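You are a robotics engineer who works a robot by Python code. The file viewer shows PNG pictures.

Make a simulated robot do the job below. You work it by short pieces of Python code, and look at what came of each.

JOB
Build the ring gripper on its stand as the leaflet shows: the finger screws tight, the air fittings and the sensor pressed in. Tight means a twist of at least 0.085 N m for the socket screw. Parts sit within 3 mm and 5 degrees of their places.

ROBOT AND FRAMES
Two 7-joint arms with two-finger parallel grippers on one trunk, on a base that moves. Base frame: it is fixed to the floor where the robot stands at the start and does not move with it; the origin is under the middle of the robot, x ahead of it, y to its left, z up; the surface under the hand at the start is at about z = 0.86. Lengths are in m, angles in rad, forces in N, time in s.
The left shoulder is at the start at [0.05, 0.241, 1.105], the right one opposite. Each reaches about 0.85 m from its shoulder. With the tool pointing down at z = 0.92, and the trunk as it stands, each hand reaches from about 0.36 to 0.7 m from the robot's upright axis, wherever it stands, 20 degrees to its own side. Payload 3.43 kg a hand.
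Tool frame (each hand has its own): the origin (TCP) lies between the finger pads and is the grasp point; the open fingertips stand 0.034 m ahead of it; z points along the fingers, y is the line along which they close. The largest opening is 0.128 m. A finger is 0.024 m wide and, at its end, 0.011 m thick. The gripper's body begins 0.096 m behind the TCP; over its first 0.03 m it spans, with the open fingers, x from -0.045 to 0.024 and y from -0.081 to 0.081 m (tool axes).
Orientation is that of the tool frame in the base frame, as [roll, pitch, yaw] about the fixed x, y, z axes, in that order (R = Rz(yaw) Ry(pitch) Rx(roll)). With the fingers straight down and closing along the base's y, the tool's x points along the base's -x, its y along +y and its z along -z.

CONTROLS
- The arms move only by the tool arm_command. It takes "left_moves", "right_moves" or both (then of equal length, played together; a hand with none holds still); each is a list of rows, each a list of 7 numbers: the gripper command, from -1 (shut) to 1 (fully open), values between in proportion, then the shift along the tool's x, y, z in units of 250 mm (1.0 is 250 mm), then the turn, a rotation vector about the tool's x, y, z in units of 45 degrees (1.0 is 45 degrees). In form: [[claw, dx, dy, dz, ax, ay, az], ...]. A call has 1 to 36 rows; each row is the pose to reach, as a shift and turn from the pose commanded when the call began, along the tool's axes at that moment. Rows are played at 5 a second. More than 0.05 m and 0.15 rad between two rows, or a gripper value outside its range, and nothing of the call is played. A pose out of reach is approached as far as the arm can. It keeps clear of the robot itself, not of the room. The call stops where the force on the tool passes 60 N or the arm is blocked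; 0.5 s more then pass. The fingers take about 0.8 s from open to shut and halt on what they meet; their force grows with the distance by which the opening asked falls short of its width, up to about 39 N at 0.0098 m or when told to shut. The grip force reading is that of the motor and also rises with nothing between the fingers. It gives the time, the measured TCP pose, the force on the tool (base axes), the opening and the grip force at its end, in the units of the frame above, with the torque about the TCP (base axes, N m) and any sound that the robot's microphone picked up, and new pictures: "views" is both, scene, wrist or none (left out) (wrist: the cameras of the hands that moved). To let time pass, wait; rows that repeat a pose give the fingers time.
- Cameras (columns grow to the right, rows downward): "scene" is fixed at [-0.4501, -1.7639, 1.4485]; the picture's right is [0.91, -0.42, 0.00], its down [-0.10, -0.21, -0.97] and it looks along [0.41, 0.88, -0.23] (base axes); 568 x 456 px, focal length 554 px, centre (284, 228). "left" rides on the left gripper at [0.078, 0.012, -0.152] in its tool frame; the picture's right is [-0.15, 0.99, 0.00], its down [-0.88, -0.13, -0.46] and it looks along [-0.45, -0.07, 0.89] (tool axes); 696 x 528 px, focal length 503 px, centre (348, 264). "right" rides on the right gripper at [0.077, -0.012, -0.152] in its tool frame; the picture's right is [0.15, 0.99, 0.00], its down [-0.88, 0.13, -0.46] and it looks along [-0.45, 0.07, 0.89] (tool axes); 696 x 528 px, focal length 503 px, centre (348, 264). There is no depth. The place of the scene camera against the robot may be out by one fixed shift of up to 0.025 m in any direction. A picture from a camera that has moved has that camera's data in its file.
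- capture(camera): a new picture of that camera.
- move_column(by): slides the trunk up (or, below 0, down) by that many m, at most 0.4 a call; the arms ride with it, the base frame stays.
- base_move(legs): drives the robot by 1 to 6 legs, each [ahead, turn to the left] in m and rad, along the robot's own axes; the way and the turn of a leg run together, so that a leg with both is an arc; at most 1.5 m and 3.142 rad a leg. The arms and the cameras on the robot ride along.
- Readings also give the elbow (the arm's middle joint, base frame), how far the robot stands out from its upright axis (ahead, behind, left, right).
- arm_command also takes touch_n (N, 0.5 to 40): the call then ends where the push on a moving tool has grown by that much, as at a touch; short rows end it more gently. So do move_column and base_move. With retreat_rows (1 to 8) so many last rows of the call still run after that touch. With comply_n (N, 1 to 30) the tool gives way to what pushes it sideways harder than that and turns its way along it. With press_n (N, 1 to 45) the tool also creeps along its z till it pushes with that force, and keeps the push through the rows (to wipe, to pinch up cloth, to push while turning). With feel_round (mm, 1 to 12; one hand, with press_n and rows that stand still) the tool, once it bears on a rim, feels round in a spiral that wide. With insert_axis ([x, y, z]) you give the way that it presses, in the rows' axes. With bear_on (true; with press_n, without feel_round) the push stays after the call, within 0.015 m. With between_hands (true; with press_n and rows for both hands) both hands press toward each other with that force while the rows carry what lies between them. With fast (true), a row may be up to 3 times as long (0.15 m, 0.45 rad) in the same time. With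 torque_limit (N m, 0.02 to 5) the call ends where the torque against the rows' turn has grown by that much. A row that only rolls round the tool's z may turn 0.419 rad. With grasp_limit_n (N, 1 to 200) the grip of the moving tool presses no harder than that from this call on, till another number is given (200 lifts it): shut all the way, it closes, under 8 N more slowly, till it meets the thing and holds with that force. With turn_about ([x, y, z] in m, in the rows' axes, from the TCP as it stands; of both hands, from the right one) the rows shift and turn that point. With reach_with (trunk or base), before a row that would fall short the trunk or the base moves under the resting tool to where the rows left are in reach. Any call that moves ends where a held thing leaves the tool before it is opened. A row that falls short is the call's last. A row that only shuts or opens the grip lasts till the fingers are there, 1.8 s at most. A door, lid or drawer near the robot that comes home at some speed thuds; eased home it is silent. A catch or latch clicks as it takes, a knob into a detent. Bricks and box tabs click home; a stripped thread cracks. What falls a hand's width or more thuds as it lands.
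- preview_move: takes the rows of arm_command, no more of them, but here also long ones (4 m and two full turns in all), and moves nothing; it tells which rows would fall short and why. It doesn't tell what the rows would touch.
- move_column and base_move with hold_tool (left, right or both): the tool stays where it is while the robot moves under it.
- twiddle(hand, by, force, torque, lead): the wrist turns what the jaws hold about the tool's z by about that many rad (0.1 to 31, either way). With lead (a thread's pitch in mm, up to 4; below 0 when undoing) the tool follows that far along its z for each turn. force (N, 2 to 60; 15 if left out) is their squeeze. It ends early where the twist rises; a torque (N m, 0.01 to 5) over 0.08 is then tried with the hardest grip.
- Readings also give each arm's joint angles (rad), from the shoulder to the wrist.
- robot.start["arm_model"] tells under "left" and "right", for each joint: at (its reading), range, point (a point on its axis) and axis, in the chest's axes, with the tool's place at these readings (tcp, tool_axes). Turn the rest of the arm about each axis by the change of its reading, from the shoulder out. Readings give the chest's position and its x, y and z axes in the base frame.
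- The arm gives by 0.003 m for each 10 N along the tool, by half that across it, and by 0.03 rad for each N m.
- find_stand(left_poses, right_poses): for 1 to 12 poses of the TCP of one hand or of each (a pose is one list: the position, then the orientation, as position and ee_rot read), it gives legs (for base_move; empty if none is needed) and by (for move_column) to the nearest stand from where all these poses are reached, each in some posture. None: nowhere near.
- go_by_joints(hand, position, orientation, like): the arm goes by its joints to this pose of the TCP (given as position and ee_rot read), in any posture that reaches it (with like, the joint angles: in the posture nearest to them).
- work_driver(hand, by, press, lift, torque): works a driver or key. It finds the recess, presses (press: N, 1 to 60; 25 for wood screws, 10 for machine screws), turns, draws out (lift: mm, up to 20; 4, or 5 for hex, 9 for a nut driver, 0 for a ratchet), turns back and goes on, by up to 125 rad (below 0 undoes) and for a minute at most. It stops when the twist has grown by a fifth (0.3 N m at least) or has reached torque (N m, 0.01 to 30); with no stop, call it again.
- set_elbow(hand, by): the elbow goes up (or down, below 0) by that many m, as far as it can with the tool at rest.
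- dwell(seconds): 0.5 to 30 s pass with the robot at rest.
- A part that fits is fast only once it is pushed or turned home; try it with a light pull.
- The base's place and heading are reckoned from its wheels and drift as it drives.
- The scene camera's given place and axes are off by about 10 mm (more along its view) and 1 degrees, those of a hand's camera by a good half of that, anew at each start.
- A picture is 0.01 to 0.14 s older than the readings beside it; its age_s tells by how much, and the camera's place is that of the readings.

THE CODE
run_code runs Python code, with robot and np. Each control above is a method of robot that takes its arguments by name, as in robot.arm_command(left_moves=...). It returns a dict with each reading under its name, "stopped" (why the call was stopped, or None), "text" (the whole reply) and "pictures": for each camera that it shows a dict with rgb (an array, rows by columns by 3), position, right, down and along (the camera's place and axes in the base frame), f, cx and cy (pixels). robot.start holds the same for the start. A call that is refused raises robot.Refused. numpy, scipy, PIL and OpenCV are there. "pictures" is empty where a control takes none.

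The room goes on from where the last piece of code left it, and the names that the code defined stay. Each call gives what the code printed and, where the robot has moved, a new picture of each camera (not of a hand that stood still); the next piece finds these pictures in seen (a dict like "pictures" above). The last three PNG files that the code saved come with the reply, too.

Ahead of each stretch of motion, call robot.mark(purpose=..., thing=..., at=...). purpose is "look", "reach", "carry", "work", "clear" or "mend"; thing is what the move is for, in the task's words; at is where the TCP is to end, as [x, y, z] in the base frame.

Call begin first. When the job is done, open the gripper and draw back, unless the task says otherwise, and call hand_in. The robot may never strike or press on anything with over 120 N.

Request:
begin()

```text
The code runs in /workdir/runs/start0.
time_s: 0.0
left_position: [0.3005, -0.0589, 1.2204]
left_ee_rot: [-3.141, -0.001, 3.14]
left_ft_force: [0.6, -0.4, 0.1]
left_ft_torque: [-0.02, -0.01, 0.02]
left_gripper_width: 0.1279
left_gripper_force: 0.0
left_joint angles: [2.307, -0.047, -1.251, 1.211, -0.908, 2.011, -1.604]
left_elbow: [0.275, 0.2064, 1.3185]
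right_position: [0.2935, -0.3285, 1.1444]
right_ee_rot: [3.141, 0.001, 3.139]
right_ft_force: [0.5, 0.0, 0.2]
right_ft_torque: [-0.02, 0.01, -0.01]
right_gripper_width: 0.1282
right_gripper_force: 0.0
right_joint angles: [0.014, 2.142, 0.634, 1.939, -0.771, 1.855, -2.464]
right_elbow: [0.0645, -0.4955, 1.2814]
trunk travel left (down, up): [-0.276, 0.125]
robot x, y, heading: [-0.0008, -0.0027, -0.002]
stands out: [0.351, 0.28, 0.294, 0.57]
chest position: [-0.0002, -0.0001, 1.1056]
chest axes: [[1.0, 0.0, 0.0], [0.0, 1.0, 0.0], [0.0, 0.0, 1.0]]
at 0 s; pictures: scene, right, left
```

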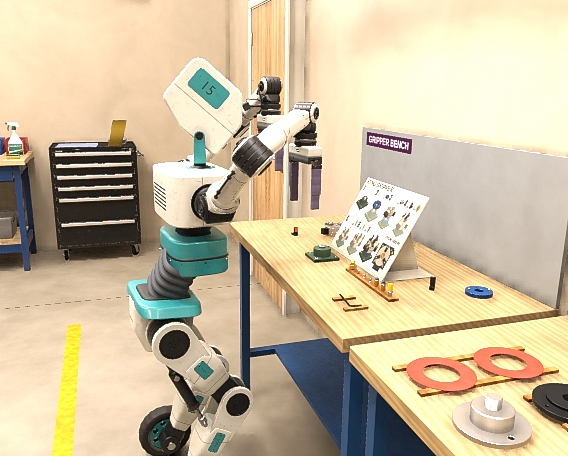

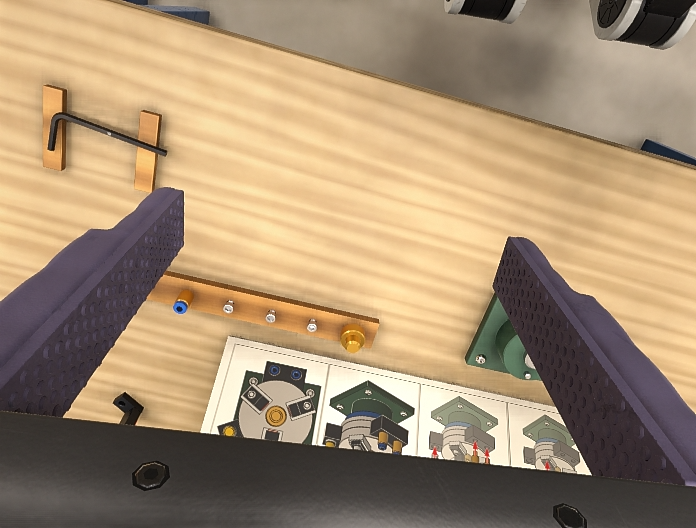

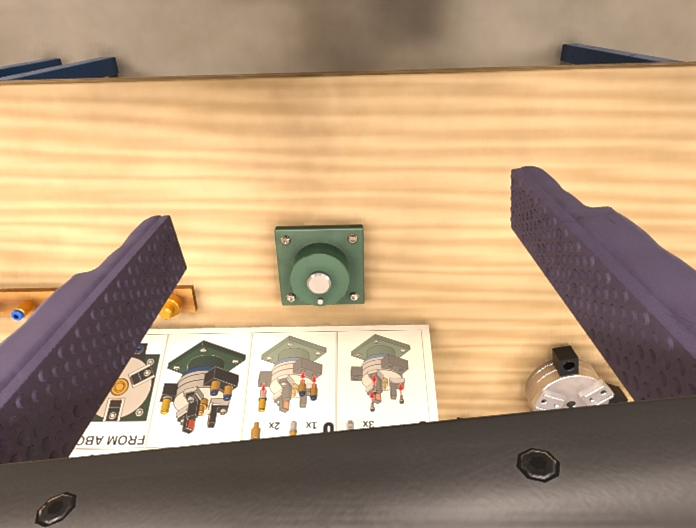

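```python
import PIL.Image as I, cv2, json
print(robot.start.keys())
print(robot.start['text'])
print(robot.start['arm_model'])
for k,v in robot.start['pictures'].items():
    print(k,{a:(b if a!='rgb' else b.shape) for a,b in v.items()})
P=robot.start['pictures']
def crop(p,box,s,name):
    im=I.fromarray(p['rgb'] if isinstance(p,dict) else p).crop(box)
    im=im.resize((int(im.width*s),int(im.height*s)),I.BICUBIC); im.save(name)
crop(P['scene'],(270,150,510,330),5,'a.png')
crop(P['left'],(80,300,460,470),3.5,'b.png')
```

```text
dict_keys(['stopped', 'text', 'time_s', 'left_position', 'left_ee_rot', 'left_ft_force', 'left_ft_torque', 'left_gripper_width', 'left_gripper_force', 'left_joint angles', 'left_elbow', 'right_position', 'right_ee_rot', 'right_ft_force', 'right_ft_torque', 'right_gripper_width', 'right_gripper_force', 'right_joint angles', 'right_elbow', 'trunk travel left (down, up)', 'robot x, y, heading', 'stands out', 'chest position', 'chest axes', 'pictures', 'arm_model'])
time_s: 0.0
left_position: [0.3005, -0.0589, 1.2204]
left_ee_rot: [-3.141, -0.001, 3.14]
left_ft_force: [0.6, -0.4, 0.1]
left_ft_torque: [-0.02, -0.01, 0.02]
left_gripper_width: 0.1279
left_gripper_force: 0.0
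left_joint angles: [2.307, -0.047, -1.251, 1.211, -0.908, 2.011, -1.604]
left_elbow: [0.275, 0.2064, 1.3185]
right_position: [0.2935, -0.3285, 1.1444]
right_ee_rot: [3.141, 0.001, 3.139]
right_ft_force: [0.5, 0.0, 0.2]
right_ft_torque: [-0.02, 0.01, -0.01]
right_gripper_width: 0.1282
right_gripper_force: 0.0
right_joint angles: [0.014, 2.142, 0.634, 1.939, -0.771, 1.855, -2.464]
right_elbow: [0.0645, -0.4955, 1.2814]
trunk travel left (down, up): [-0.276, 0.125]
robot x, y, heading: [-0.0008, -0.0027, -0.002]
stands out: [0.351, 0.28, 0.294, 0.57]
chest position: [-0.0002, -0.0001, 1.1056]
chest axes: [[1.0, 0.0, 0.0], [0.0, 1.0, 0.0], [0.0, 0.0, 1.0]]
{'left': {'at': [2.30715, -0.04747, -1.2507, 1.21213, -0.90792, 2.00992, -1.60466], 'range': [[-1.15192, 2.96706], [-0.40143, 2.56563], [-2.56563, 2.56563], [0.03491, 2.51327], [-2.86234, 2.86234], [-2.00713, 2.00713], [-3.00197, 3.00197]], 'point': [[0.05, 0.1768, 0.0], [0.05, 0.2412, 0.0], [0.1188, 0.2367, 0.0624], [0.2745, 0.2075, 0.212], [0.2931, 0.1264, 0.264], [0.2993, -0.0581, 0.3508], [0.2993, -0.0581, 0.2958]], 'axis': [[0.0, -1.0, 0.0], [-0.6716, 0.0, 0.7409], [-0.7401, 0.0474, -0.6708], [0.6264, -0.3142, -0.7133], [-0.0307, 0.9045, -0.4254], [0.9994, 0.034, 0.0], [0.0, 0.0003, 1.0]], 'slides': [False, False, False, False, False, False, False], 'tcp': [0.2993, -0.0582, 0.1148], 'tool_axes': [[-1.0, -0.0002, 0.0], [-0.0002, 1.0, -0.0003], [0.0, -0.0003, -1.0]]}, 'right': {'at': [0.01484, 2.14222, 0.63373, 1.93819, -0.77161, 1.85581, -2.46388], 'range': [[-1.15192, 2.96706], [-0.40143, 2.56563], [-2.56563, 2.56563], [0.03491, 2.51327], [-2.86234, 2.86234], [-2.00713, 2.00713], [-3.00197, 3.00197]], 'point': [[0.05, -0.1767, 0.0], [0.05, -0.2411, 0.0], [0.0493, -0.3194, 0.0503], [0.0635, -0.4955, 0.1778], [0.1409, -0.4512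, 0.2186], [0.2935, -0.3286, 0.2761], [0.2935, -0.3286, 0.2211]], 'axis': [[0.0, -1.0, 0.0], [-0.9999, 0.0, -0.0148], [-0.008, -0.8411, 0.5408], [-0.6021, 0.4359, 0.669], [0.748, 0.601, 0.2816], [-0.6264, 0.7795, 0.0], [0.0003, 0.0002, -1.0]], 'slides': [False, False, False, False, False, False, False], 'tcp': [0.2935, -0.3285, 0.0401], 'tool_axes': [[-1.0, 0.0009, -0.0003], [0.0009, 1.0, 0.0002], [0.0003, 0.0002, -1.0]]}}
scene {'position': array([-0.4501, -1.7639,  1.4485]), 'right': array([ 0.9088, -0.4172,  0.    ]), 'down': array([-0.0951, -0.2072, -0.9737]), 'along': array([ 0.4062,  0.8849, -0.2279]), 'f': 553.9, 'cx': 284.0, 'cy': 228.0, 'age_s': 0.091, 'rgb': (456, 568, 3)}
right {'position': array([ 0.2176, -0.3401,  1.2968]), 'right': array([-1.446e-01,  9.895e-01,  7.000e-04]), 'down': array([0.8804, 0.1283, 0.4565]), 'along': array([ 0.4516,  0.0666, -0.8897]), 'f': 502.9, 'cx': 348.0, 'cy': 264.0, 'age_s': 0.046, 'rgb': (528, 696, 3)}
left {'position': array([ 0.2228, -0.046 ,  1.3708]), 'right': array([ 0.1461,  0.9892, -0.0014]), 'down': array([ 0.8807, -0.1295,  0.4556]), 'along': array([ 0.4505, -0.0678, -0.8902]), 'f': 502.9, 'cx': 348.0, 'cy': 264.0, 'age_s': 0.029, 'rgb': (528, 696, 3)}
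at 0 s; pictures: a.png, b.png
```

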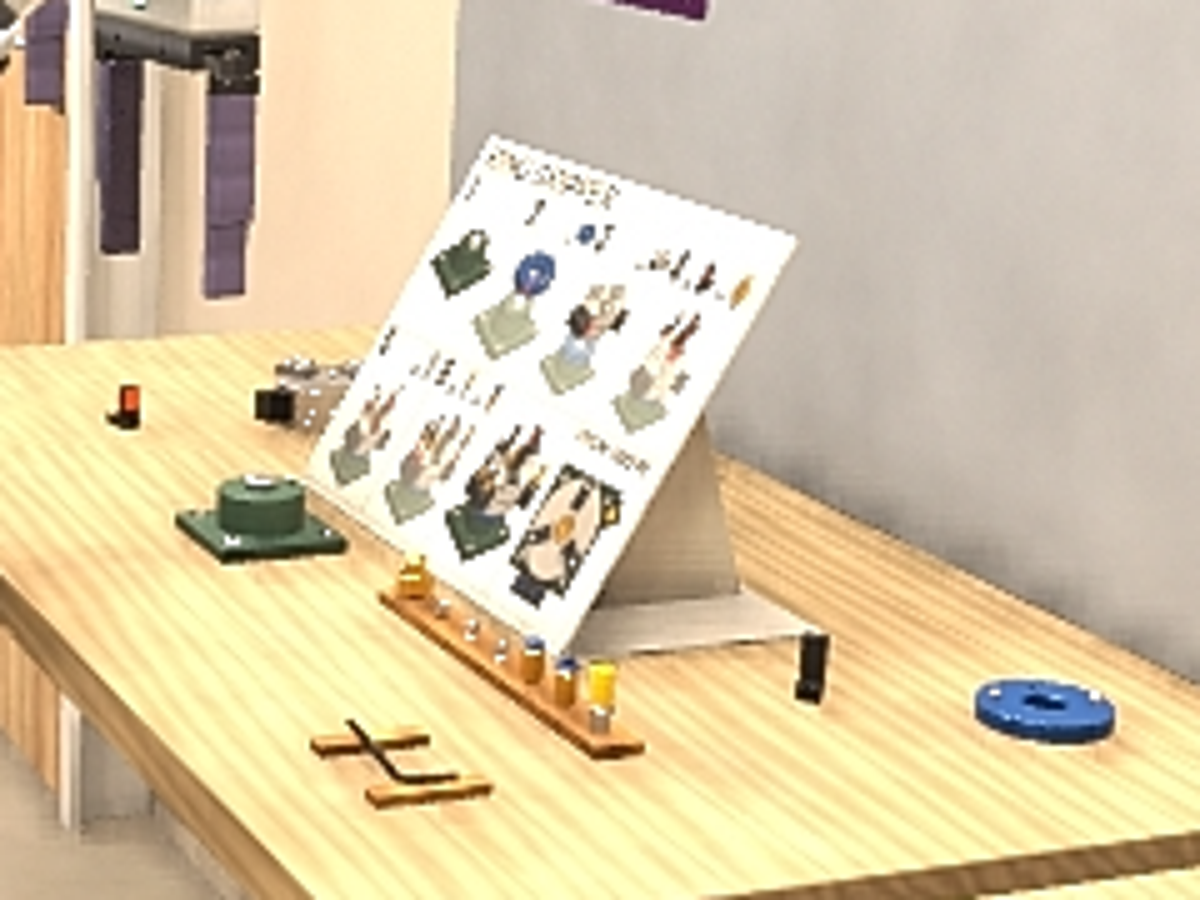

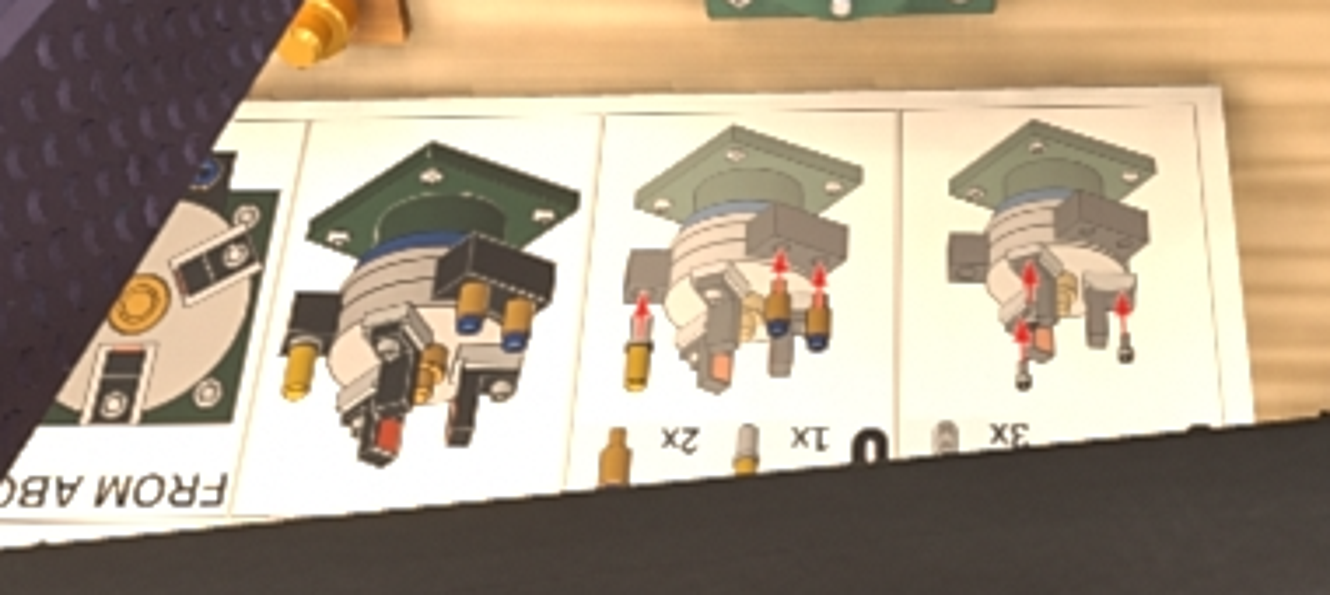

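```python
src='''
import numpy as np, cv2, PIL.Image as I
from scipy.spatial.transform import Rotation as Ro, Slerp
def ray(p,u,v):
    d=p['along']+p['right']*(u-p['cx'])/p['f']+p['down']*(v-p['cy'])/p['f']
    return np.array(p['position'],float),d/np.linalg.norm(d)
def onz(p,u,v,z):
    o,d=ray(p,u,v); return o+d*(z-o[2])/d[2]
def proj(p,X):
    X=np.asarray(X,float)-p['position']
    w=X@p['along']
    return np.stack([p['cx']+p['f']*(X@p['right'])/w,p['cy']+p['f']*(X@p['down'])/w],-1)
def tri(*obs):
    A=np.zeros((3,3));b=np.zeros(3);rs=[]
    for p,u,v in obs:
        o,d=ray(p,u,v);M=np.eye(3)-np.outer(d,d);A+=M;b+=M@o;rs.append((o,M))
    X=np.linalg.solve(A,b)
    return X,[float(np.linalg.norm(M@(X-o))) for o,M in rs]
def crop(p,box,s,name,rot=False):
    im=I.fromarray(p['rgb'] if isinstance(p,dict) else p).crop(box)
    im=im.resize((int(im.width*s),int(im.height*s)),I.BICUBIC)
    if rot: im=im.rotate(180)
    im.save(name)
'''
open('h.py','w').write(src); exec(src)
np.set_printoptions(precision=4,suppress=True)
L=P['left'];Rr=P['right'];S=P['scene']
print('stand corners',[onz(L,*q,0.868) for q in [(276,228),(363,226),(366,303),(282,305)]])
print('stand peg',tri((L,319,283),(S,270+258/5,150+482/5)))
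print('leaflet bottom',onz(L,429,325,.86),onz(Rr,229,336,.86))
print('body',onz(L,570,390,.9), tri((L,566,360),(S,270+274/5,150+395/5)))
print('brass',tri((L,168,311),(Rr,352,343)))
print('stand screw',tri((L,291,297),(Rr,481,359)))
print('finger A',onz(S,270+125/5,150+425/5,.86))
print('finger B',onz(S,270+808/5,150+698/5,.86),onz(Rr,128,403,.865))
print('blue',onz(S,270+1045/5,150+703/5,.87))
print('key',onz(Rr,58,117,.875),onz(Rr,165,153,.875),onz(Rr,52,148,.875))
for q in [(229,306),(271,316),(312,325),(181,306)]: print(onz(Rr,*q,.88))
print('table edge',onz(L,0,85,.86),onz(L,690,65,.86),onz(Rr,120,0,.86))
```

```text
stand corners [array([ 0.4226, -0.1551,  0.868 ]), array([ 0.4339, -0.0615,  0.868 ]), array([ 0.531, -0.071,  0.868]), array([ 0.5194, -0.1687,  0.868 ])]
stand peg (array([ 0.4555, -0.1095,  0.9421]), [0.0007208576916832277, 0.000720857691683209])
leaflet bottom [0.5781 0.0004 0.86  ] [ 0.5417 -0.4191  0.86  ]
body [0.6687 0.1579 0.9   ] (array([0.598 , 0.1359, 0.9353]), [0.004589724849772555, 0.004589724849772528])
brass (array([ 0.4996, -0.2928,  0.8948]), [0.006069197039586815, 0.006069197039586995])
stand screw (array([ 0.5125, -0.1562,  0.8771]), [0.006599280299546647, 0.006599280299546606])
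finger A [0.5864 0.3774 0.86  ]
finger B [ 0.6664 -0.4498  0.86  ] [ 0.6462 -0.5271  0.865 ]
blue [ 0.7745 -0.5406  0.87  ]
key [ 0.332  -0.5633  0.875 ] [ 0.3495 -0.4771  0.875 ] [ 0.359  -0.5712  0.875 ]
[ 0.4913 -0.4168  0.88  ]
[ 0.497  -0.3755  0.88  ]
[ 0.5017 -0.3344  0.88  ]
[ 0.498  -0.4631  0.88  ]
table edge [ 0.2403 -0.3891  0.86  ] [0.3188 0.2668 0.86  ] [ 0.2389 -0.5139  0.86  ]
at 0 s; pictures: none, as the robot has not moved
```

```python
src2='''
import pickle
R0=np.diag([-1.,1.,-1.])
def ori(yaw=0,tilt=0,side=0):
    return Ro.from_euler('z',yaw,degrees=True).as_matrix()@Ro.from_euler('y',-tilt,degrees=True).as_matrix()@Ro.from_euler('x',side,degrees=True).as_matrix()@R0
def eul(R): return list(map(float,Ro.from_matrix(R).as_euler('xyz')))
def pose(h,r=None):
    r=r or ST['last']
    return np.array(r[h+'_position'],float),Ro.from_euler('xyz',r[h+'_ee_rot']).as_matrix()
def claw(w): return float(np.clip(w/0.064-1,-1,1))
def keep(r):
    d=dict(ST['last']); d.update({k:v for k,v in r.items() if k!='pictures'}); ST['last']=d
    for k,p in r.get('pictures',{}).items():
        if k!='scene':
            q=dict(p);q['cam']=k;q['tcp']=pose(k);q['w']=d[k+'_gripper_width'];q['epoch']=ST['epoch'];q['joints']=d[k+'_joint angles'];V.append(q);print('view',len(V)-1,k)
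    return r
def show(r,hs=('left','right')):
    print('t',r.get('time_s'),'stopped:',r.get('stopped'))
    for h in hs:
        if h+'_position' in r: print(h,r[h+'_position'],r[h+'_ee_rot'],'F',r[h+'_ft_force'],'T',r[h+'_ft_torque'],'w',r[h+'_gripper_width'],'g',r[h+'_gripper_force'],'q',r[h+'_joint angles'])
    for l in r['text'].split('\\n'):
        if not l.startswith(('left_','right_','time_s','trunk','robot x','stands','chest')): print('  >',l)
def path(p0,R0_,g0,wps,v=0.04,w=0.12,n=None,blend=0.03):
    # wps: (p,R,width); polyline with rounded corners, eased in time
    ps=[p0]+[np.array(a[0],float) for a in wps]; Rs=[R0_]+[a[1] for a in wps]; gs=[g0]+[a[2] for a in wps]
    c=[0]
    for i in range(len(wps)):
        c.append(c[-1]+max(np.linalg.norm(ps[i+1]-ps[i])/v,Ro.from_matrix(Rs[i].T@Rs[i+1]).magnitude()/w,1e-3))
    c=np.array(c);T=c[-1]
    if n is None: n=int(np.ceil(T+(1.5 if T>1.5 else 0.3)))
    vel=np.minimum(1,np.minimum(np.arange(n)+1,n-np.arange(n))/2.3); s=np.cumsum(vel)/vel.sum()*T
    sl=Slerp(c,Ro.from_matrix(np.array(Rs))); ps=np.array(ps); out=[]
    for x in s:
        x=min(x,T); b=min(blend/v,x,T-x); xs=np.clip(np.linspace(x-b,x+b,9),0,T)
        p=np.array([np.interp(xs,c,ps[:,k]).mean() for k in range(3)])
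        out.append((p,sl(xs).mean().as_matrix(),float(np.interp(x,c,gs))))
    return out
def torows(h,pts):
    p0,Rc=CMD[h]
    return [[claw(g)]+list(map(float,Rc.T@(p-p0)/0.25))+list(map(float,Ro.from_matrix(Rc.T@R).as_rotvec()/(np.pi/4))) for p,R,g in pts]
def fill(h,wps):
    o=[];p,R=CMD[h];g=GR[h]
    for a in wps:
        a=list(a)+[None]*(3-len(a))
        p=p if a[0] is None else np.array(a[0],float);R=R if a[1] is None else a[1];g=g if a[2] is None else a[2]
        o.append((p,R,g))
    return o
def plan(left=None,right=None,v=0.04,w=0.12,n=None,blend=0.03):
    W={h:fill(h,x) for h,x in (('left',left),('right',right)) if x}
    n=n or max(len(path(*CMD[h],GR[h],W[h],v,w,None,blend)) for h in W)
    return {h:path(*CMD[h],GR[h],W[h],v,w,n,blend) for h in W}
def prev(left=None,right=None,**k):
    pl=plan(left,right,**k)
    r=robot.preview_move(**{h+'_moves':torows(h,pl[h]) for h in pl}); print(len(list(pl.values())[0]),'rows:',r['text']); return r
def sync(*hs):
    for h in hs or ('left','right'): CMD[h]=pose(h)
def go(left=None,right=None,v=0.04,w=0.12,n=None,blend=0.03,hold=0,views='wrist',**k):
    pl=plan(left,right,v,w,n,blend)
    for h in pl: pl[h]+= [pl[h][-1]]*hold
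    a={h+'_moves':torows(h,pl[h]) for h in pl}
    if views: a['views']=views
    r=keep(robot.arm_command(**a,**k))
    for h in pl:
        GR[h]=pl[h][-1][2]
        m=pose(h);e=m[0]-pl[h][-1][0];ea=Ro.from_matrix(m[1]@pl[h][-1][1].T).as_rotvec()
        if r['stopped'] or 'press_n' in k or 'comply_n' in k or np.linalg.norm(e)>0.004 or np.linalg.norm(ea)>0.03: sync(h); print(h,'resynced; off by',e*1000,ea)
        else: CMD[h]=pl[h][-1][:2]; print(h,'err mm',np.round(e*1000,1),'rad',ea)
    show(r,list(pl)); return r
def snap(c):
    r=robot.capture(camera=c); keep(r); return r['pictures'][c]
'''
open('h2.py','w').write(src2); exec(src2)
ST={'last':{},'epoch':0};V=[];CMD={};GR={'left':0.128,'right':0.128}
keep(robot.start); sync()
prev(left=[([0.40,-0.03,1.22],ori(8,22))],right=[([0.38,-0.40,1.19],ori(-12,25))])
prev(left=[([0.52,-0.09,1.11],ori(0,28))],right=[([0.50,-0.32,1.11],ori(-14,28))])
r=robot.capture(camera='left'); print(r.keys(), r['text'])
```

```text
view 0 right
view 1 left
6 rows: every row is in reach
8 rows: every row is in reach
dict_keys(['stopped', 'text', 'taken', 'pictures']) taken
at 0 s; pictures: scene
```

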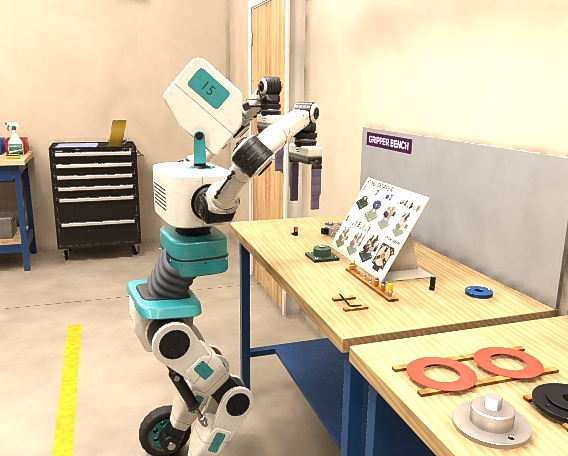

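```python
robot.mark(purpose='look',thing='leaflet',at=[0.45,-0.03,1.18])
r=go(left=[([0.45,-0.03,1.18],ori(8,25))],right=[([0.46,-0.35,1.14],ori(-14,26))])
crop(V[-1],(0,0,696,480),2,'a.png',True);crop(V[-2],(0,0,696,480),2,'b.png',True)
```

```text
view 2 right
view 3 left
left err mm [0.  2.5 0. ] rad [-0.0003 -0.0017 -0.0003]
right err mm [-2.5  1.3  0.8] rad [0.0012 0.0026 0.004 ]
t 1.7 stopped: None
left [0.45, -0.0275, 1.18] [-3.141, 0.438, -3.002] F [0.1, 0.7, -0.5] T [-0.01, -0.01, -0.02] w 0.1279 g 0.1 q [2.386, 0.054, -1.641, 1.332, -1.208, 1.672, -1.744]
right [0.4575, -0.3487, 1.1408] [3.141, 0.451, 2.901] F [0.0, 0.8, 0.0] T [0.04, -0.01, 0.02] w 0.1282 g 0.1 q [-0.176, 2.258, 0.602, 1.822, -1.15, 1.384, -2.314]
  > left joints allow a turn about the tool's z of: [1.222, -5.236]
  > right joints allow a turn about the tool's z of: [5.411, -0.698]
at 2 s; pictures: scene, right, left, a.png, b.png
```

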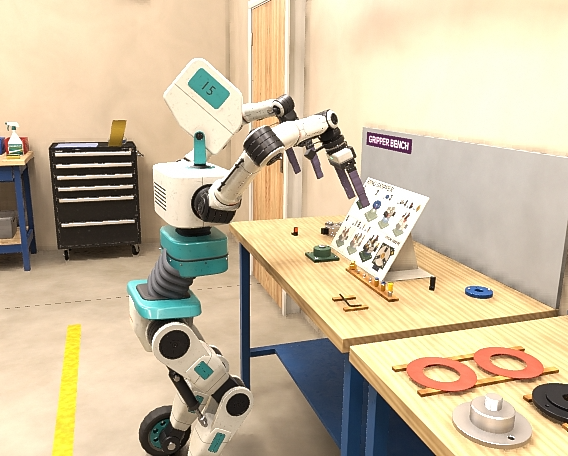

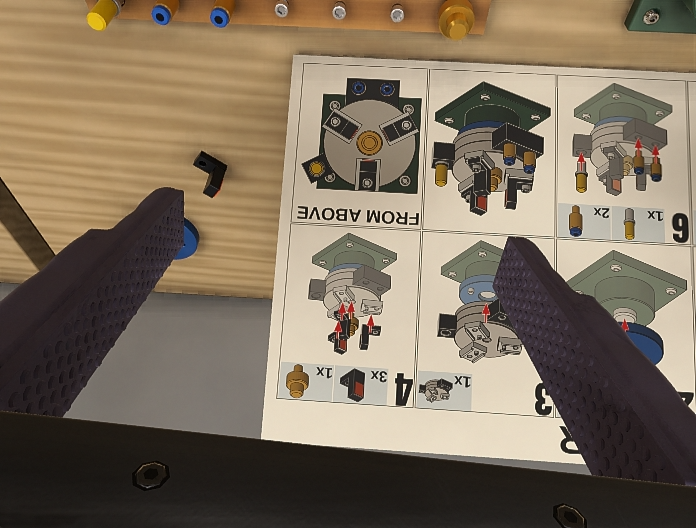

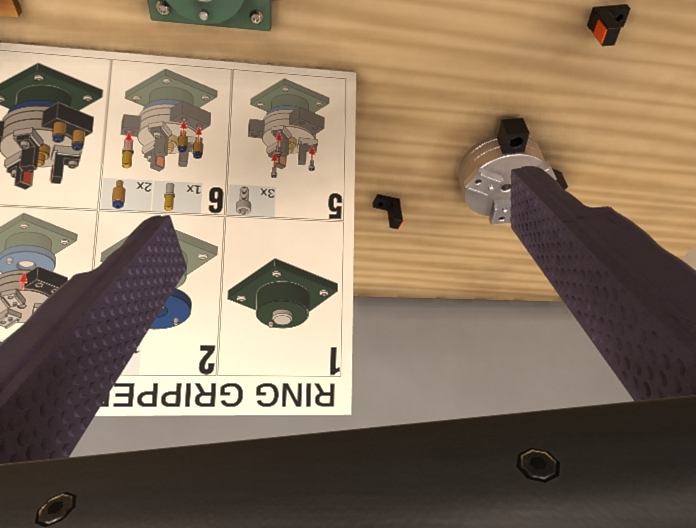

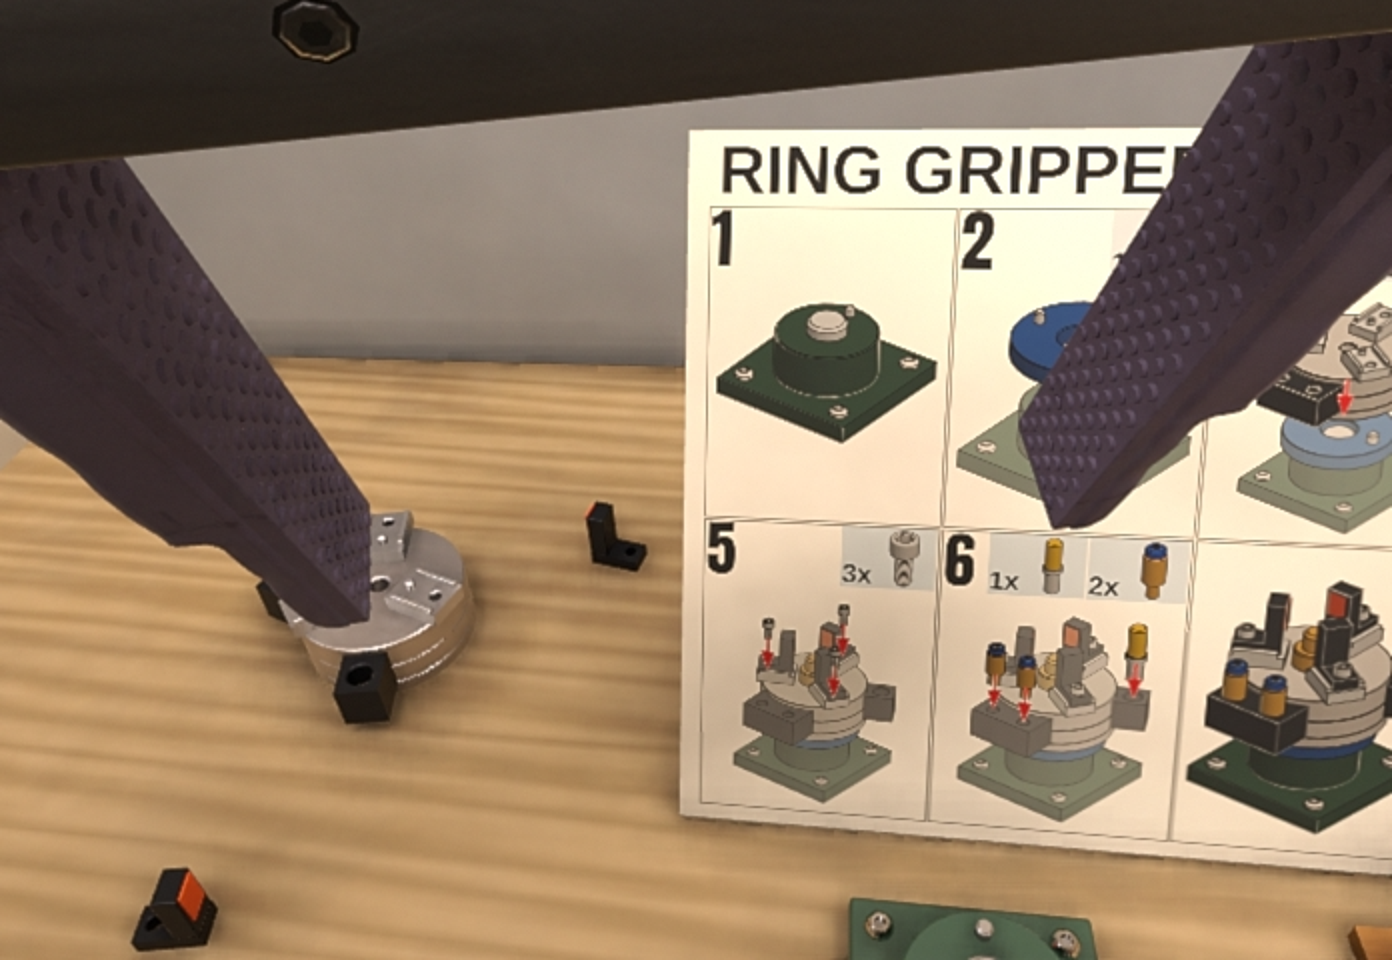

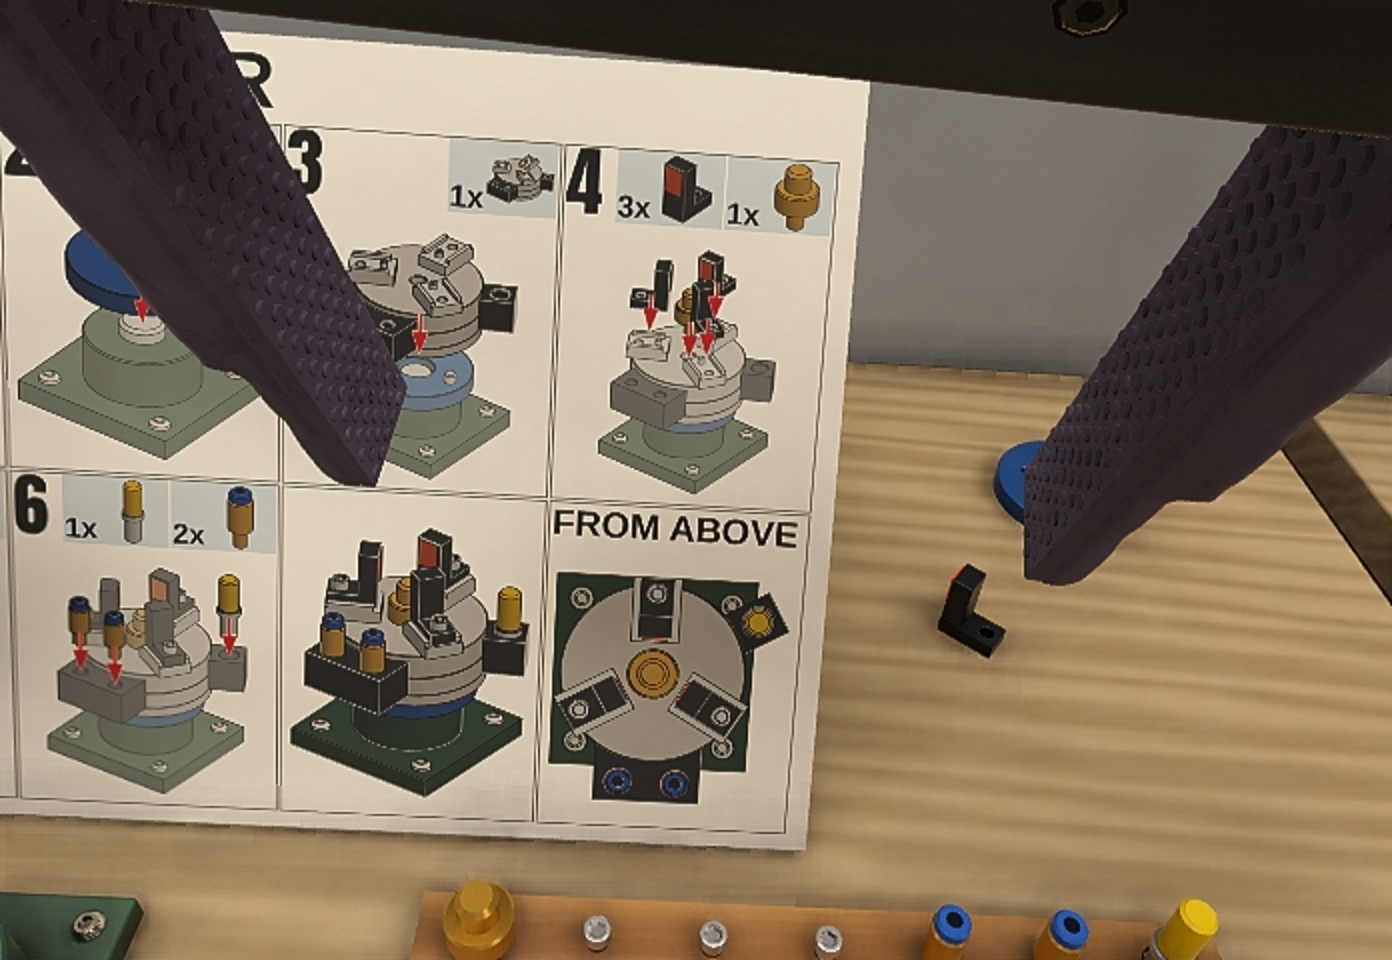

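```python
print(r['text'])
AM=robot.start['arm_model']
def fk(h,q):
    m=AM[h];T=np.eye(4)
    for i in range(7):
        ax=np.array(m['axis'][i]);ax=ax/np.linalg.norm(ax);pt=np.array(m['point'][i])
        R=Ro.from_rotvec(ax*(q[i]-m['at'][i])).as_matrix();A=np.eye(4);A[:3,:3]=R;A[:3,3]=pt-R@pt;T=T@A
    return T[:3,:3]@np.array(m['tcp'])+T[:3,3],T[:3,:3]@np.array(m['tool_axes']).T
for v in V:
    p,R=v['tcp'];print(v['cam'],R.T@(v['position']-p),R.T@v['along'],R.T@v['right'],'fk-p',fk(v['cam'],v['joints'])[0]+[0,0,1.1056]-p)
def avg(c,n=6):
    ps=[robot.capture(camera=c)['pictures'][c] for i in range(n)]
    a=np.array([p['rgb'] for p in ps],float); return a.mean(0),a.std(0).mean(),[p['position'] for p in ps]
al,s,pp=avg('left');print(s,pp);ar,s,pp=avg('right');print(s)
def tile(items,name,H=600):
    ims=[]
    for a,box in items:
        a=a['rgb'] if isinstance(a,dict) else a
        im=I.fromarray(np.uint8(np.clip(a,0,255))).crop(box);s=H/im.height
        ims.append(np.array(im.resize((int(im.width*s),H),I.LANCZOS).rotate(180)))
    I.fromarray(np.hstack(ims)).save(name)
tile([(al,(220,245,350,345)),(al,(120,240,220,340))],'a.png')
tile([(ar,(560,240,696,380)),(ar,(420,230,540,410))],'b.png',700)
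tile([(ar,(295,70,430,205)),(ar,(425,70,560,220))],'c.png',700)
```

```text
time_s: 1.7
left_position: [0.45, -0.0275, 1.18]
left_ee_rot: [-3.141, 0.438, -3.002]
left_ft_force: [0.1, 0.7, -0.5]
left_ft_torque: [-0.01, -0.01, -0.02]
left_gripper_width: 0.1279
left_gripper_force: 0.1
left_joint angles: [2.386, 0.054, -1.641, 1.332, -1.208, 1.672, -1.744]
left_elbow: [0.2623, 0.2363, 1.33]
right_position: [0.4575, -0.3487, 1.1408]
right_ee_rot: [3.141, 0.451, 2.901]
right_ft_force: [0.0, 0.8, 0.0]
right_ft_torque: [0.04, -0.01, 0.02]
right_gripper_width: 0.1282
right_gripper_force: 0.1
right_joint angles: [-0.176, 2.258, 0.602, 1.822, -1.15, 1.384, -2.314]
right_elbow: [0.0991, -0.4729, 1.3041]
left joints allow a turn about the tool's z of: [1.222, -5.236]
right joints allow a turn about the tool's z of: [5.411, -0.698]
trunk travel left (down, up): [-0.276, 0.125]
robot x, y, heading: [-0.0008, -0.0027, -0.002]
stands out: [0.5, 0.28, 0.299, 0.548]
chest position: [-0.0002, 0.0001, 1.1052]
chest axes: [[1.0, 0.0, 0.0], [0.0, 1.0, -0.0002], [0.0, 0.0002, 1.0]]
right [ 0.0757 -0.0117 -0.1525] [-0.4505  0.0672  0.8902] [ 0.1472  0.9891 -0.0003] fk-p [-0.      0.0003  0.001 ]
left [ 0.0779  0.0127 -0.1503] [-0.4515 -0.0666  0.8898] [-0.1445  0.9894  0.0007] fk-p [-0.0008  0.0011  0.0002]
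right [ 0.0761 -0.0107 -0.1525] [-0.451   0.0679  0.8899] [ 0.1476  0.9891 -0.0007] fk-p [ 0.0008 -0.0005  0.0019]
left [ 0.0776  0.0116 -0.1513] [-0.4526 -0.0645  0.8893] [-0.1453  0.9893 -0.0021] fk-p [ 0.0003 -0.0012  0.0002]
7.948332177524571 [array([ 0.3152, -0.0346,  1.2841]), array([ 0.3152, -0.0346,  1.2841]), array([ 0.3152, -0.0346,  1.2841]), array([ 0.3152, -0.0346,  1.2841]), array([ 0.3152, -0.0346,  1.2841]), array([ 0.3152, -0.0346,  1.2841])]
5.908004009348981
at 2 s; pictures: a.png, b.png, c.png
```

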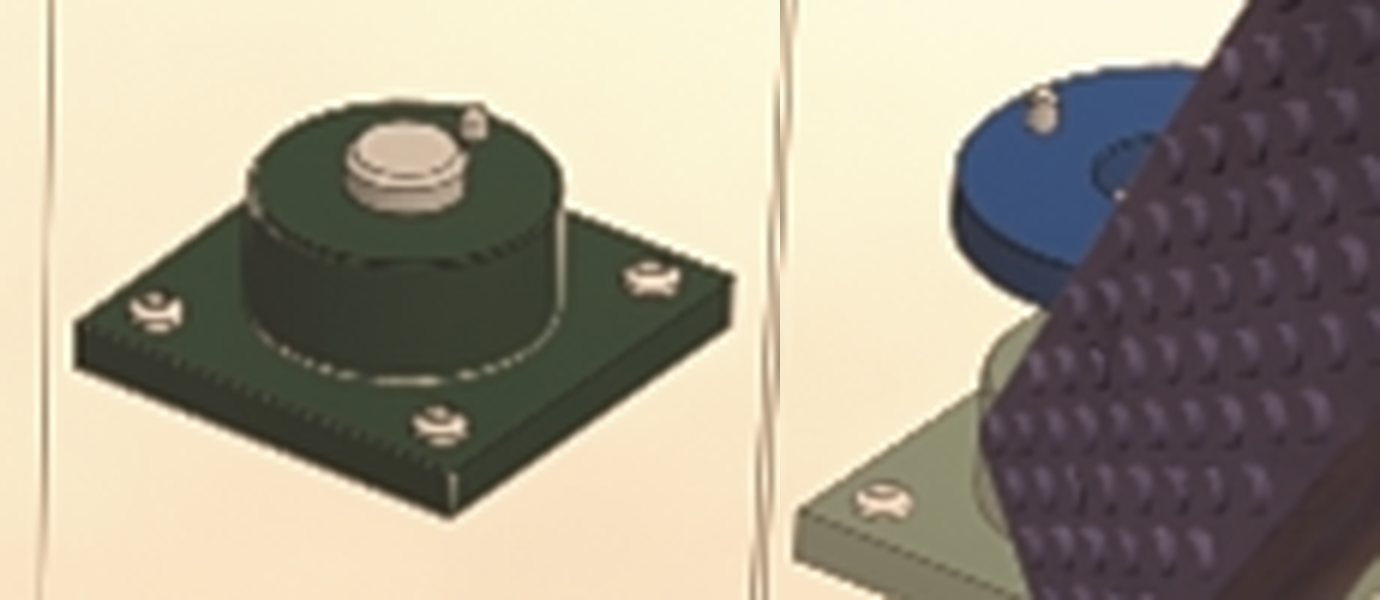

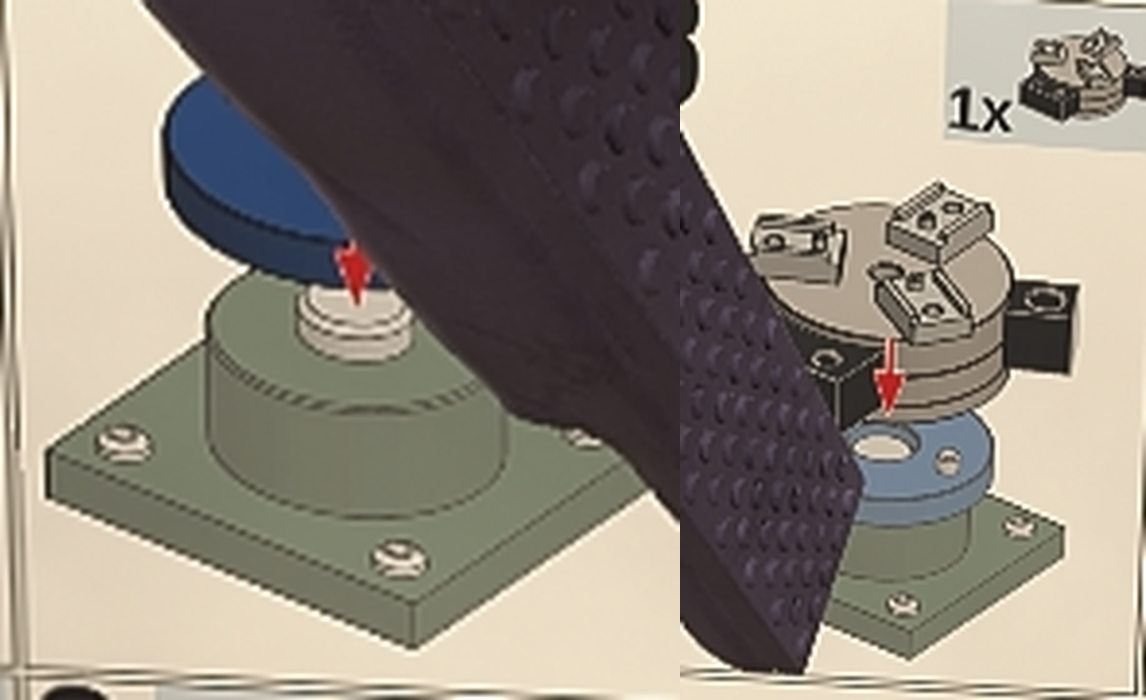

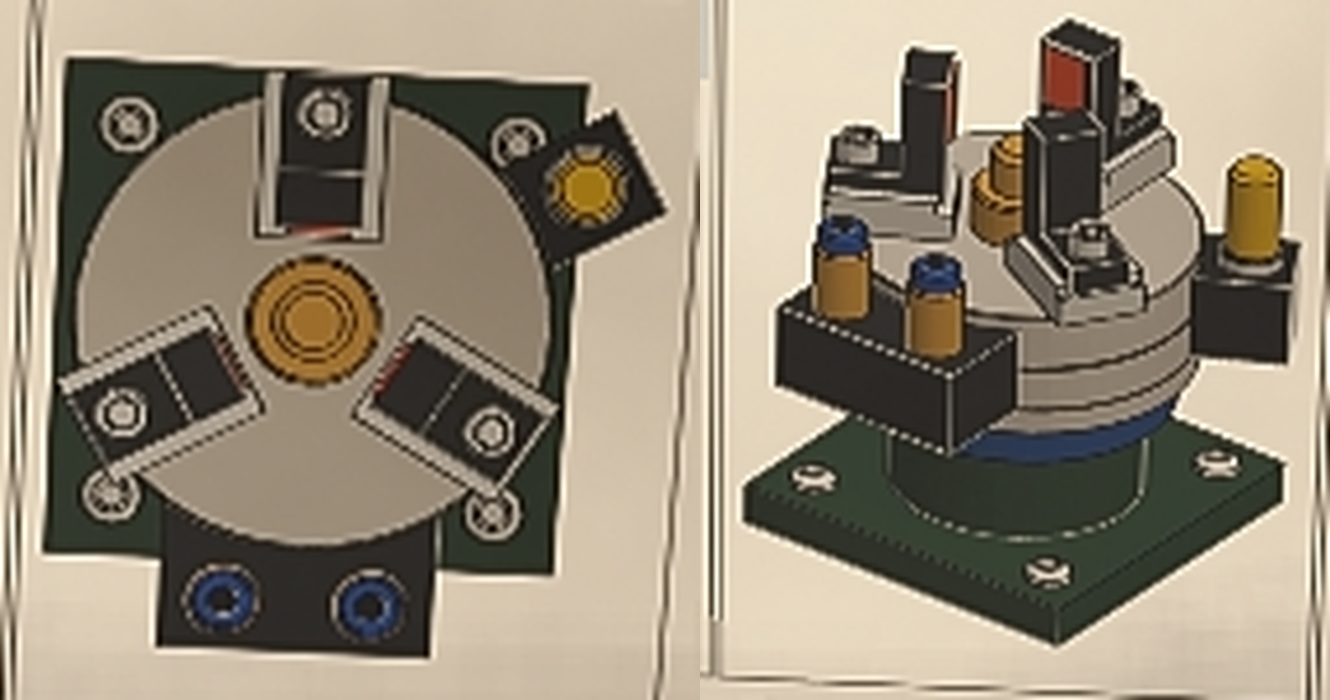

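```python
V[2]['rgb']=np.uint8(ar);V[3]['rgb']=np.uint8(al)
BL=tri((V[1],429,325),(V[3],356,72));BR=tri((V[0],229,336),(V[2],293,55));print(BL,BR)
c56=tri((V[3],98,209),(V[2],556,241));print(c56)
print('fingerC',onz(V[3],388,207,.865),'fingerA',onz(V[3],610,18,.865),'fingerB',tri((V[0],124,400),(V[2],203,162)),'blue edge',onz(V[2],199,238,.87))
print('sensor hole',tri((V[1],568,365),(V[3],516,142)))
print('stand screw',tri((V[1],291,297),(V[3],163,8)),tri((V[1],354,296),(V[3],256,17)),tri((V[0],481,359),(V[2],651,17)),'pin',tri((V[1],320,301),(V[3],203,15)))
o=BR[0];ex=BL[0]-BR[0];ex/=np.linalg.norm(ex);ey=c56[0]-o;ey-=ex*(ey@ex);ey/=np.linalg.norm(ey);print(ex,ey)
def rect(p,o,ex,ey,xr,yr,res,interp=cv2.INTER_CUBIC):
    xs=np.arange(xr[0],xr[1],res);ys=np.arange(yr[0],yr[1],res)
    X=np.asarray(o)+xs[None,:,None]*np.asarray(ex)+ys[:,None,None]*np.asarray(ey)
    uv=proj(p,X).astype(np.float32)
    return cv2.remap(p['rgb'],uv[...,0]-.5,uv[...,1]-.5,interp),uv
ims=[rect(v,o,ex,ey,(-.02,.44),(-.02,.31),.0007)[0] for v in V]
I.fromarray(np.vstack([np.hstack(ims[:2]),np.hstack(ims[2:4])])).save('a.png')
```

```text
(array([ 0.5336, -0.0046,  0.9239]), [0.0008164241874587041, 0.0008164241874586786]) (array([ 0.5367, -0.4183,  0.8672]), [0.00048377345708177846, 0.0004837734570816535])
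(array([ 0.6177, -0.2185,  0.9906]), [0.008105991461323724, 0.008105991461323491])
fingerC [0.7466 0.0432 0.865 ] fingerA [0.525  0.2201 0.865 ] fingerB (array([ 0.6485, -0.5346,  0.8603]), [0.001385978810537332, 0.0013859788105375595]) blue edge [ 0.7573 -0.5759  0.87  ]
sensor hole (array([0.5942, 0.1361, 0.941 ]), [0.00021743036680125393, 0.0002174303668012056])
stand screw (array([ 0.5026, -0.1524,  0.8797]), [0.0013400810889222254, 0.0013400810889221623]) (array([ 0.5052, -0.0806,  0.8912]), [0.0012520052090871864, 0.001252005209087202]) (array([ 0.5209, -0.1554,  0.8767]), [0.000327394123138469, 0.00032739412313836474]) pin (array([ 0.4911, -0.1152,  0.9162]), [0.0012717552686299057, 0.0012717552686300924])
[-0.0075  0.9907  0.136 ] [ 0.6557 -0.0978  0.7487]
at 2 s; pictures: a.png
```

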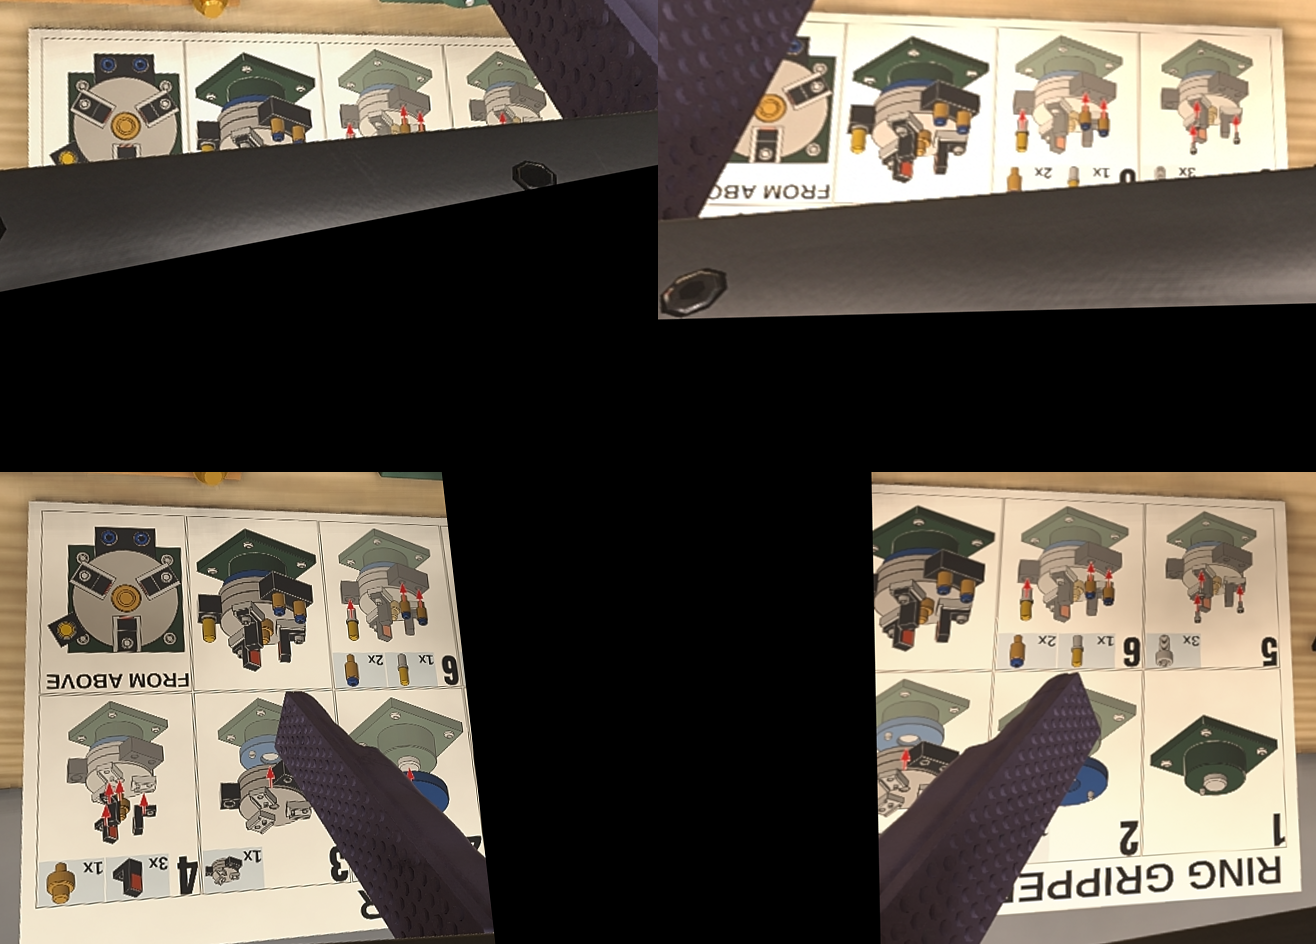

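```python
src3='''
from scipy.optimize import least_squares
def gray(a): return cv2.cvtColor(np.uint8(a),cv2.COLOR_RGB2GRAY)
def selfmask(p):
    a=cv2.GaussianBlur(p['rgb'].astype(np.float32),(0,0),2.5);r,g,b=a[...,0],a[...,1],a[...,2]
    m=((b>g*1.0)&(r>g*1.08)&(r<150)).astype(np.uint8)
    m=cv2.morphologyEx(m,cv2.MORPH_OPEN,np.ones((9,9)))
    yy,xx=np.mgrid[:528,:696]
    m[yy>((462-xx*65/696) if p['cam']=='left' else (408+xx*76/696))]=1
    return cv2.dilate(m,np.ones((13,13)))==0
def planematch(i,j,o,ex,ey,xr,yr,res=.0007,hw=12,minc=.85,nmax=60):
    A,ua=rect(cal(V[i]),o,ex,ey,xr,yr,res);B,ub=rect(cal(V[j]),o,ex,ey,xr,yr,res)
    ma=cv2.remap(selfmask(V[i]).astype(np.uint8),ua[...,0],ua[...,1],0);mb=cv2.remap(selfmask(V[j]).astype(np.uint8),ub[...,0],ub[...,1],0)
    A=gray(A);B=gray(B);s=cv2.SIFT_create()
    ka,da=s.detectAndCompute(A,ma);kb,db=s.detectAndCompute(B,mb)
    if len(ka)<8 or len(kb)<8: return []
    mm=[m for m,n in cv2.BFMatcher().knnMatch(da,db,k=2) if m.distance<.75*n.distance and np.linalg.norm(np.subtract(ka[m.queryIdx].pt,kb[m.trainIdx].pt))<60]
    if len(mm)<8: return []
    H,inl=cv2.findHomography(np.float32([ka[m.queryIdx].pt for m in mm]),np.float32([kb[m.trainIdx].pt for m in mm]),cv2.RANSAC,2)
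    sz=A.shape[::-1];fl=cv2.WARP_INVERSE_MAP
    Bw=cv2.warpPerspective(B,H,sz,flags=fl|cv2.INTER_CUBIC);mw=cv2.warpPerspective(mb,H,sz,flags=fl)
    m=cv2.erode(ma&mw,np.ones((2*hw+9,2*hw+9)),borderValue=0)
    c=cv2.goodFeaturesToTrack(A,nmax,.05,12,mask=m);out=[]
    if c is None: return []
    for x,y in c[:,0].astype(int):
        R=cv2.matchTemplate(Bw[y-hw-4:y+hw+5,x-hw-4:x+hw+5],A[y-hw:y+hw+1,x-hw:x+hw+1],cv2.TM_CCOEFF_NORMED)
        _,mx,_,(a,b)=cv2.minMaxLoc(R)
        if mx<minc or a in(0,8) or b in(0,8): continue
        dx=.5*(R[b,a-1]-R[b,a+1])/(R[b,a-1]-2*mx+R[b,a+1]);dy=.5*(R[b-1,a]-R[b+1,a])/(R[b-1,a]-2*mx+R[b+1,a])
        q=H@[x+a-4+dx,y+b-4+dy,1];q=q[:2]/q[2]
        X=np.asarray(o)+(xr[0]+q[0]*res)*np.asarray(ex)+(yr[0]+q[1]*res)*np.asarray(ey)
        out.append([(i,*ua[y,x]),(j,*proj(cal(V[j]),X))])
    return out
def cal(p,c=None):
    if isinstance(p,int): p=V[p]
    c=CAL[p['cam']] if c is None else c
    M=np.array([p['right'],p['down'],p['along']]).T;q=dict(p)
    q['position']=p['position']+M@c[:3];M=M@Ro.from_rotvec(c[3:6]).as_matrix()
    q['right'],q['down'],q['along']=M.T;q['f']=p['f']*(1+c[6]);q['k']=c[7]
    return q
def proj(p,X):
    X=np.asarray(X,float)-p['position'];w=X@p['along'];x=(X@p['right'])/w;y=(X@p['down'])/w
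    s=1+p.get('k',0)*np.minimum(x*x+y*y,1.2)
    return np.stack([p['cx']+p['f']*x*s,p['cy']+p['f']*y*s],-1)
def ray(p,u,v):
    x0=(u-p['cx'])/p['f'];y0=(v-p['cy'])/p['f'];x,y=x0,y0
    for i in range(6):
        s=1+p.get('k',0)*(x*x+y*y);x=x0/s;y=y0/s
    d=p['along']+p['right']*x+p['down']*y
    return np.array(p['position'],float),d/np.linalg.norm(d)
'''
open('h3.py','w').write(src3);exec(src3)
CAL={'left':np.zeros(8),'right':np.zeros(8)}
lo=np.array([.54,-.42,.862]);lex=np.array([np.sin(.12),np.cos(.12),0]);ley=np.array([np.cos(.12)*.57,-np.sin(.12)*.57,.82])
LM=[]
for i in range(4):
    for j in range(i+1,4):
        m=planematch(i,j,lo,lex,ley,(-.01,.43),(-.01,.30));print(i,j,len(m));LM+=m
# straightness of the table edge
for i,(x0,y0,x1,y1) in ((1,(5,85,690,65)),(0,(130,3,690,168))):
    g=cv2.GaussianBlur(V[i]['rgb'][...,0].astype(float),(0,0),1);pts=[]
    for x in range(x0,x1,20):
        y=int(y0+(y1-y0)*(x-x0)/(x1-x0));a=max(y-12,0);d=np.diff(g[a:y+10,x]);k=d.argmax()
        if 0<k<len(d)-1: pts.append((x,a+k+1+.5*(d[k-1]-d[k+1])/(d[k-1]-2*d[k]+d[k+1])))
    pts=np.array(pts);print(np.round(pts[:,1]-np.polyval(np.polyfit(*pts.T,1),pts[:,0]),1)); globals()['edge%d'%i]=pts
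```

```text
0 1 40
0 2 52
0 3 32
1 2 56
1 3 60
2 3 59
[-6.  -2.3 -2.4 -2.4 -2.7 -3.3  2.5  2.1  2.4  2.1  2.1  2.   1.9  1.6
  1.8  1.6  1.7  1.5  1.1  1.5  1.3  1.4  1.5  1.2  1.1  0.3  0.7  0.1
  0.4 -4.8 -4.8 -5.1  0.  -0.  -0.1]
[-3.8  1.3 -3.8 -3.7  1.   0.9  0.9  1.1  1.   0.9  1.1  1.2  1.1  1.1
  1.1  1.1  0.7  0.8  0.9  0.7  0.2  0.4  0.4  0.3  0.5  0.8 -4.  -4.2]
at 2 s; pictures: none, as the robot has not moved
```

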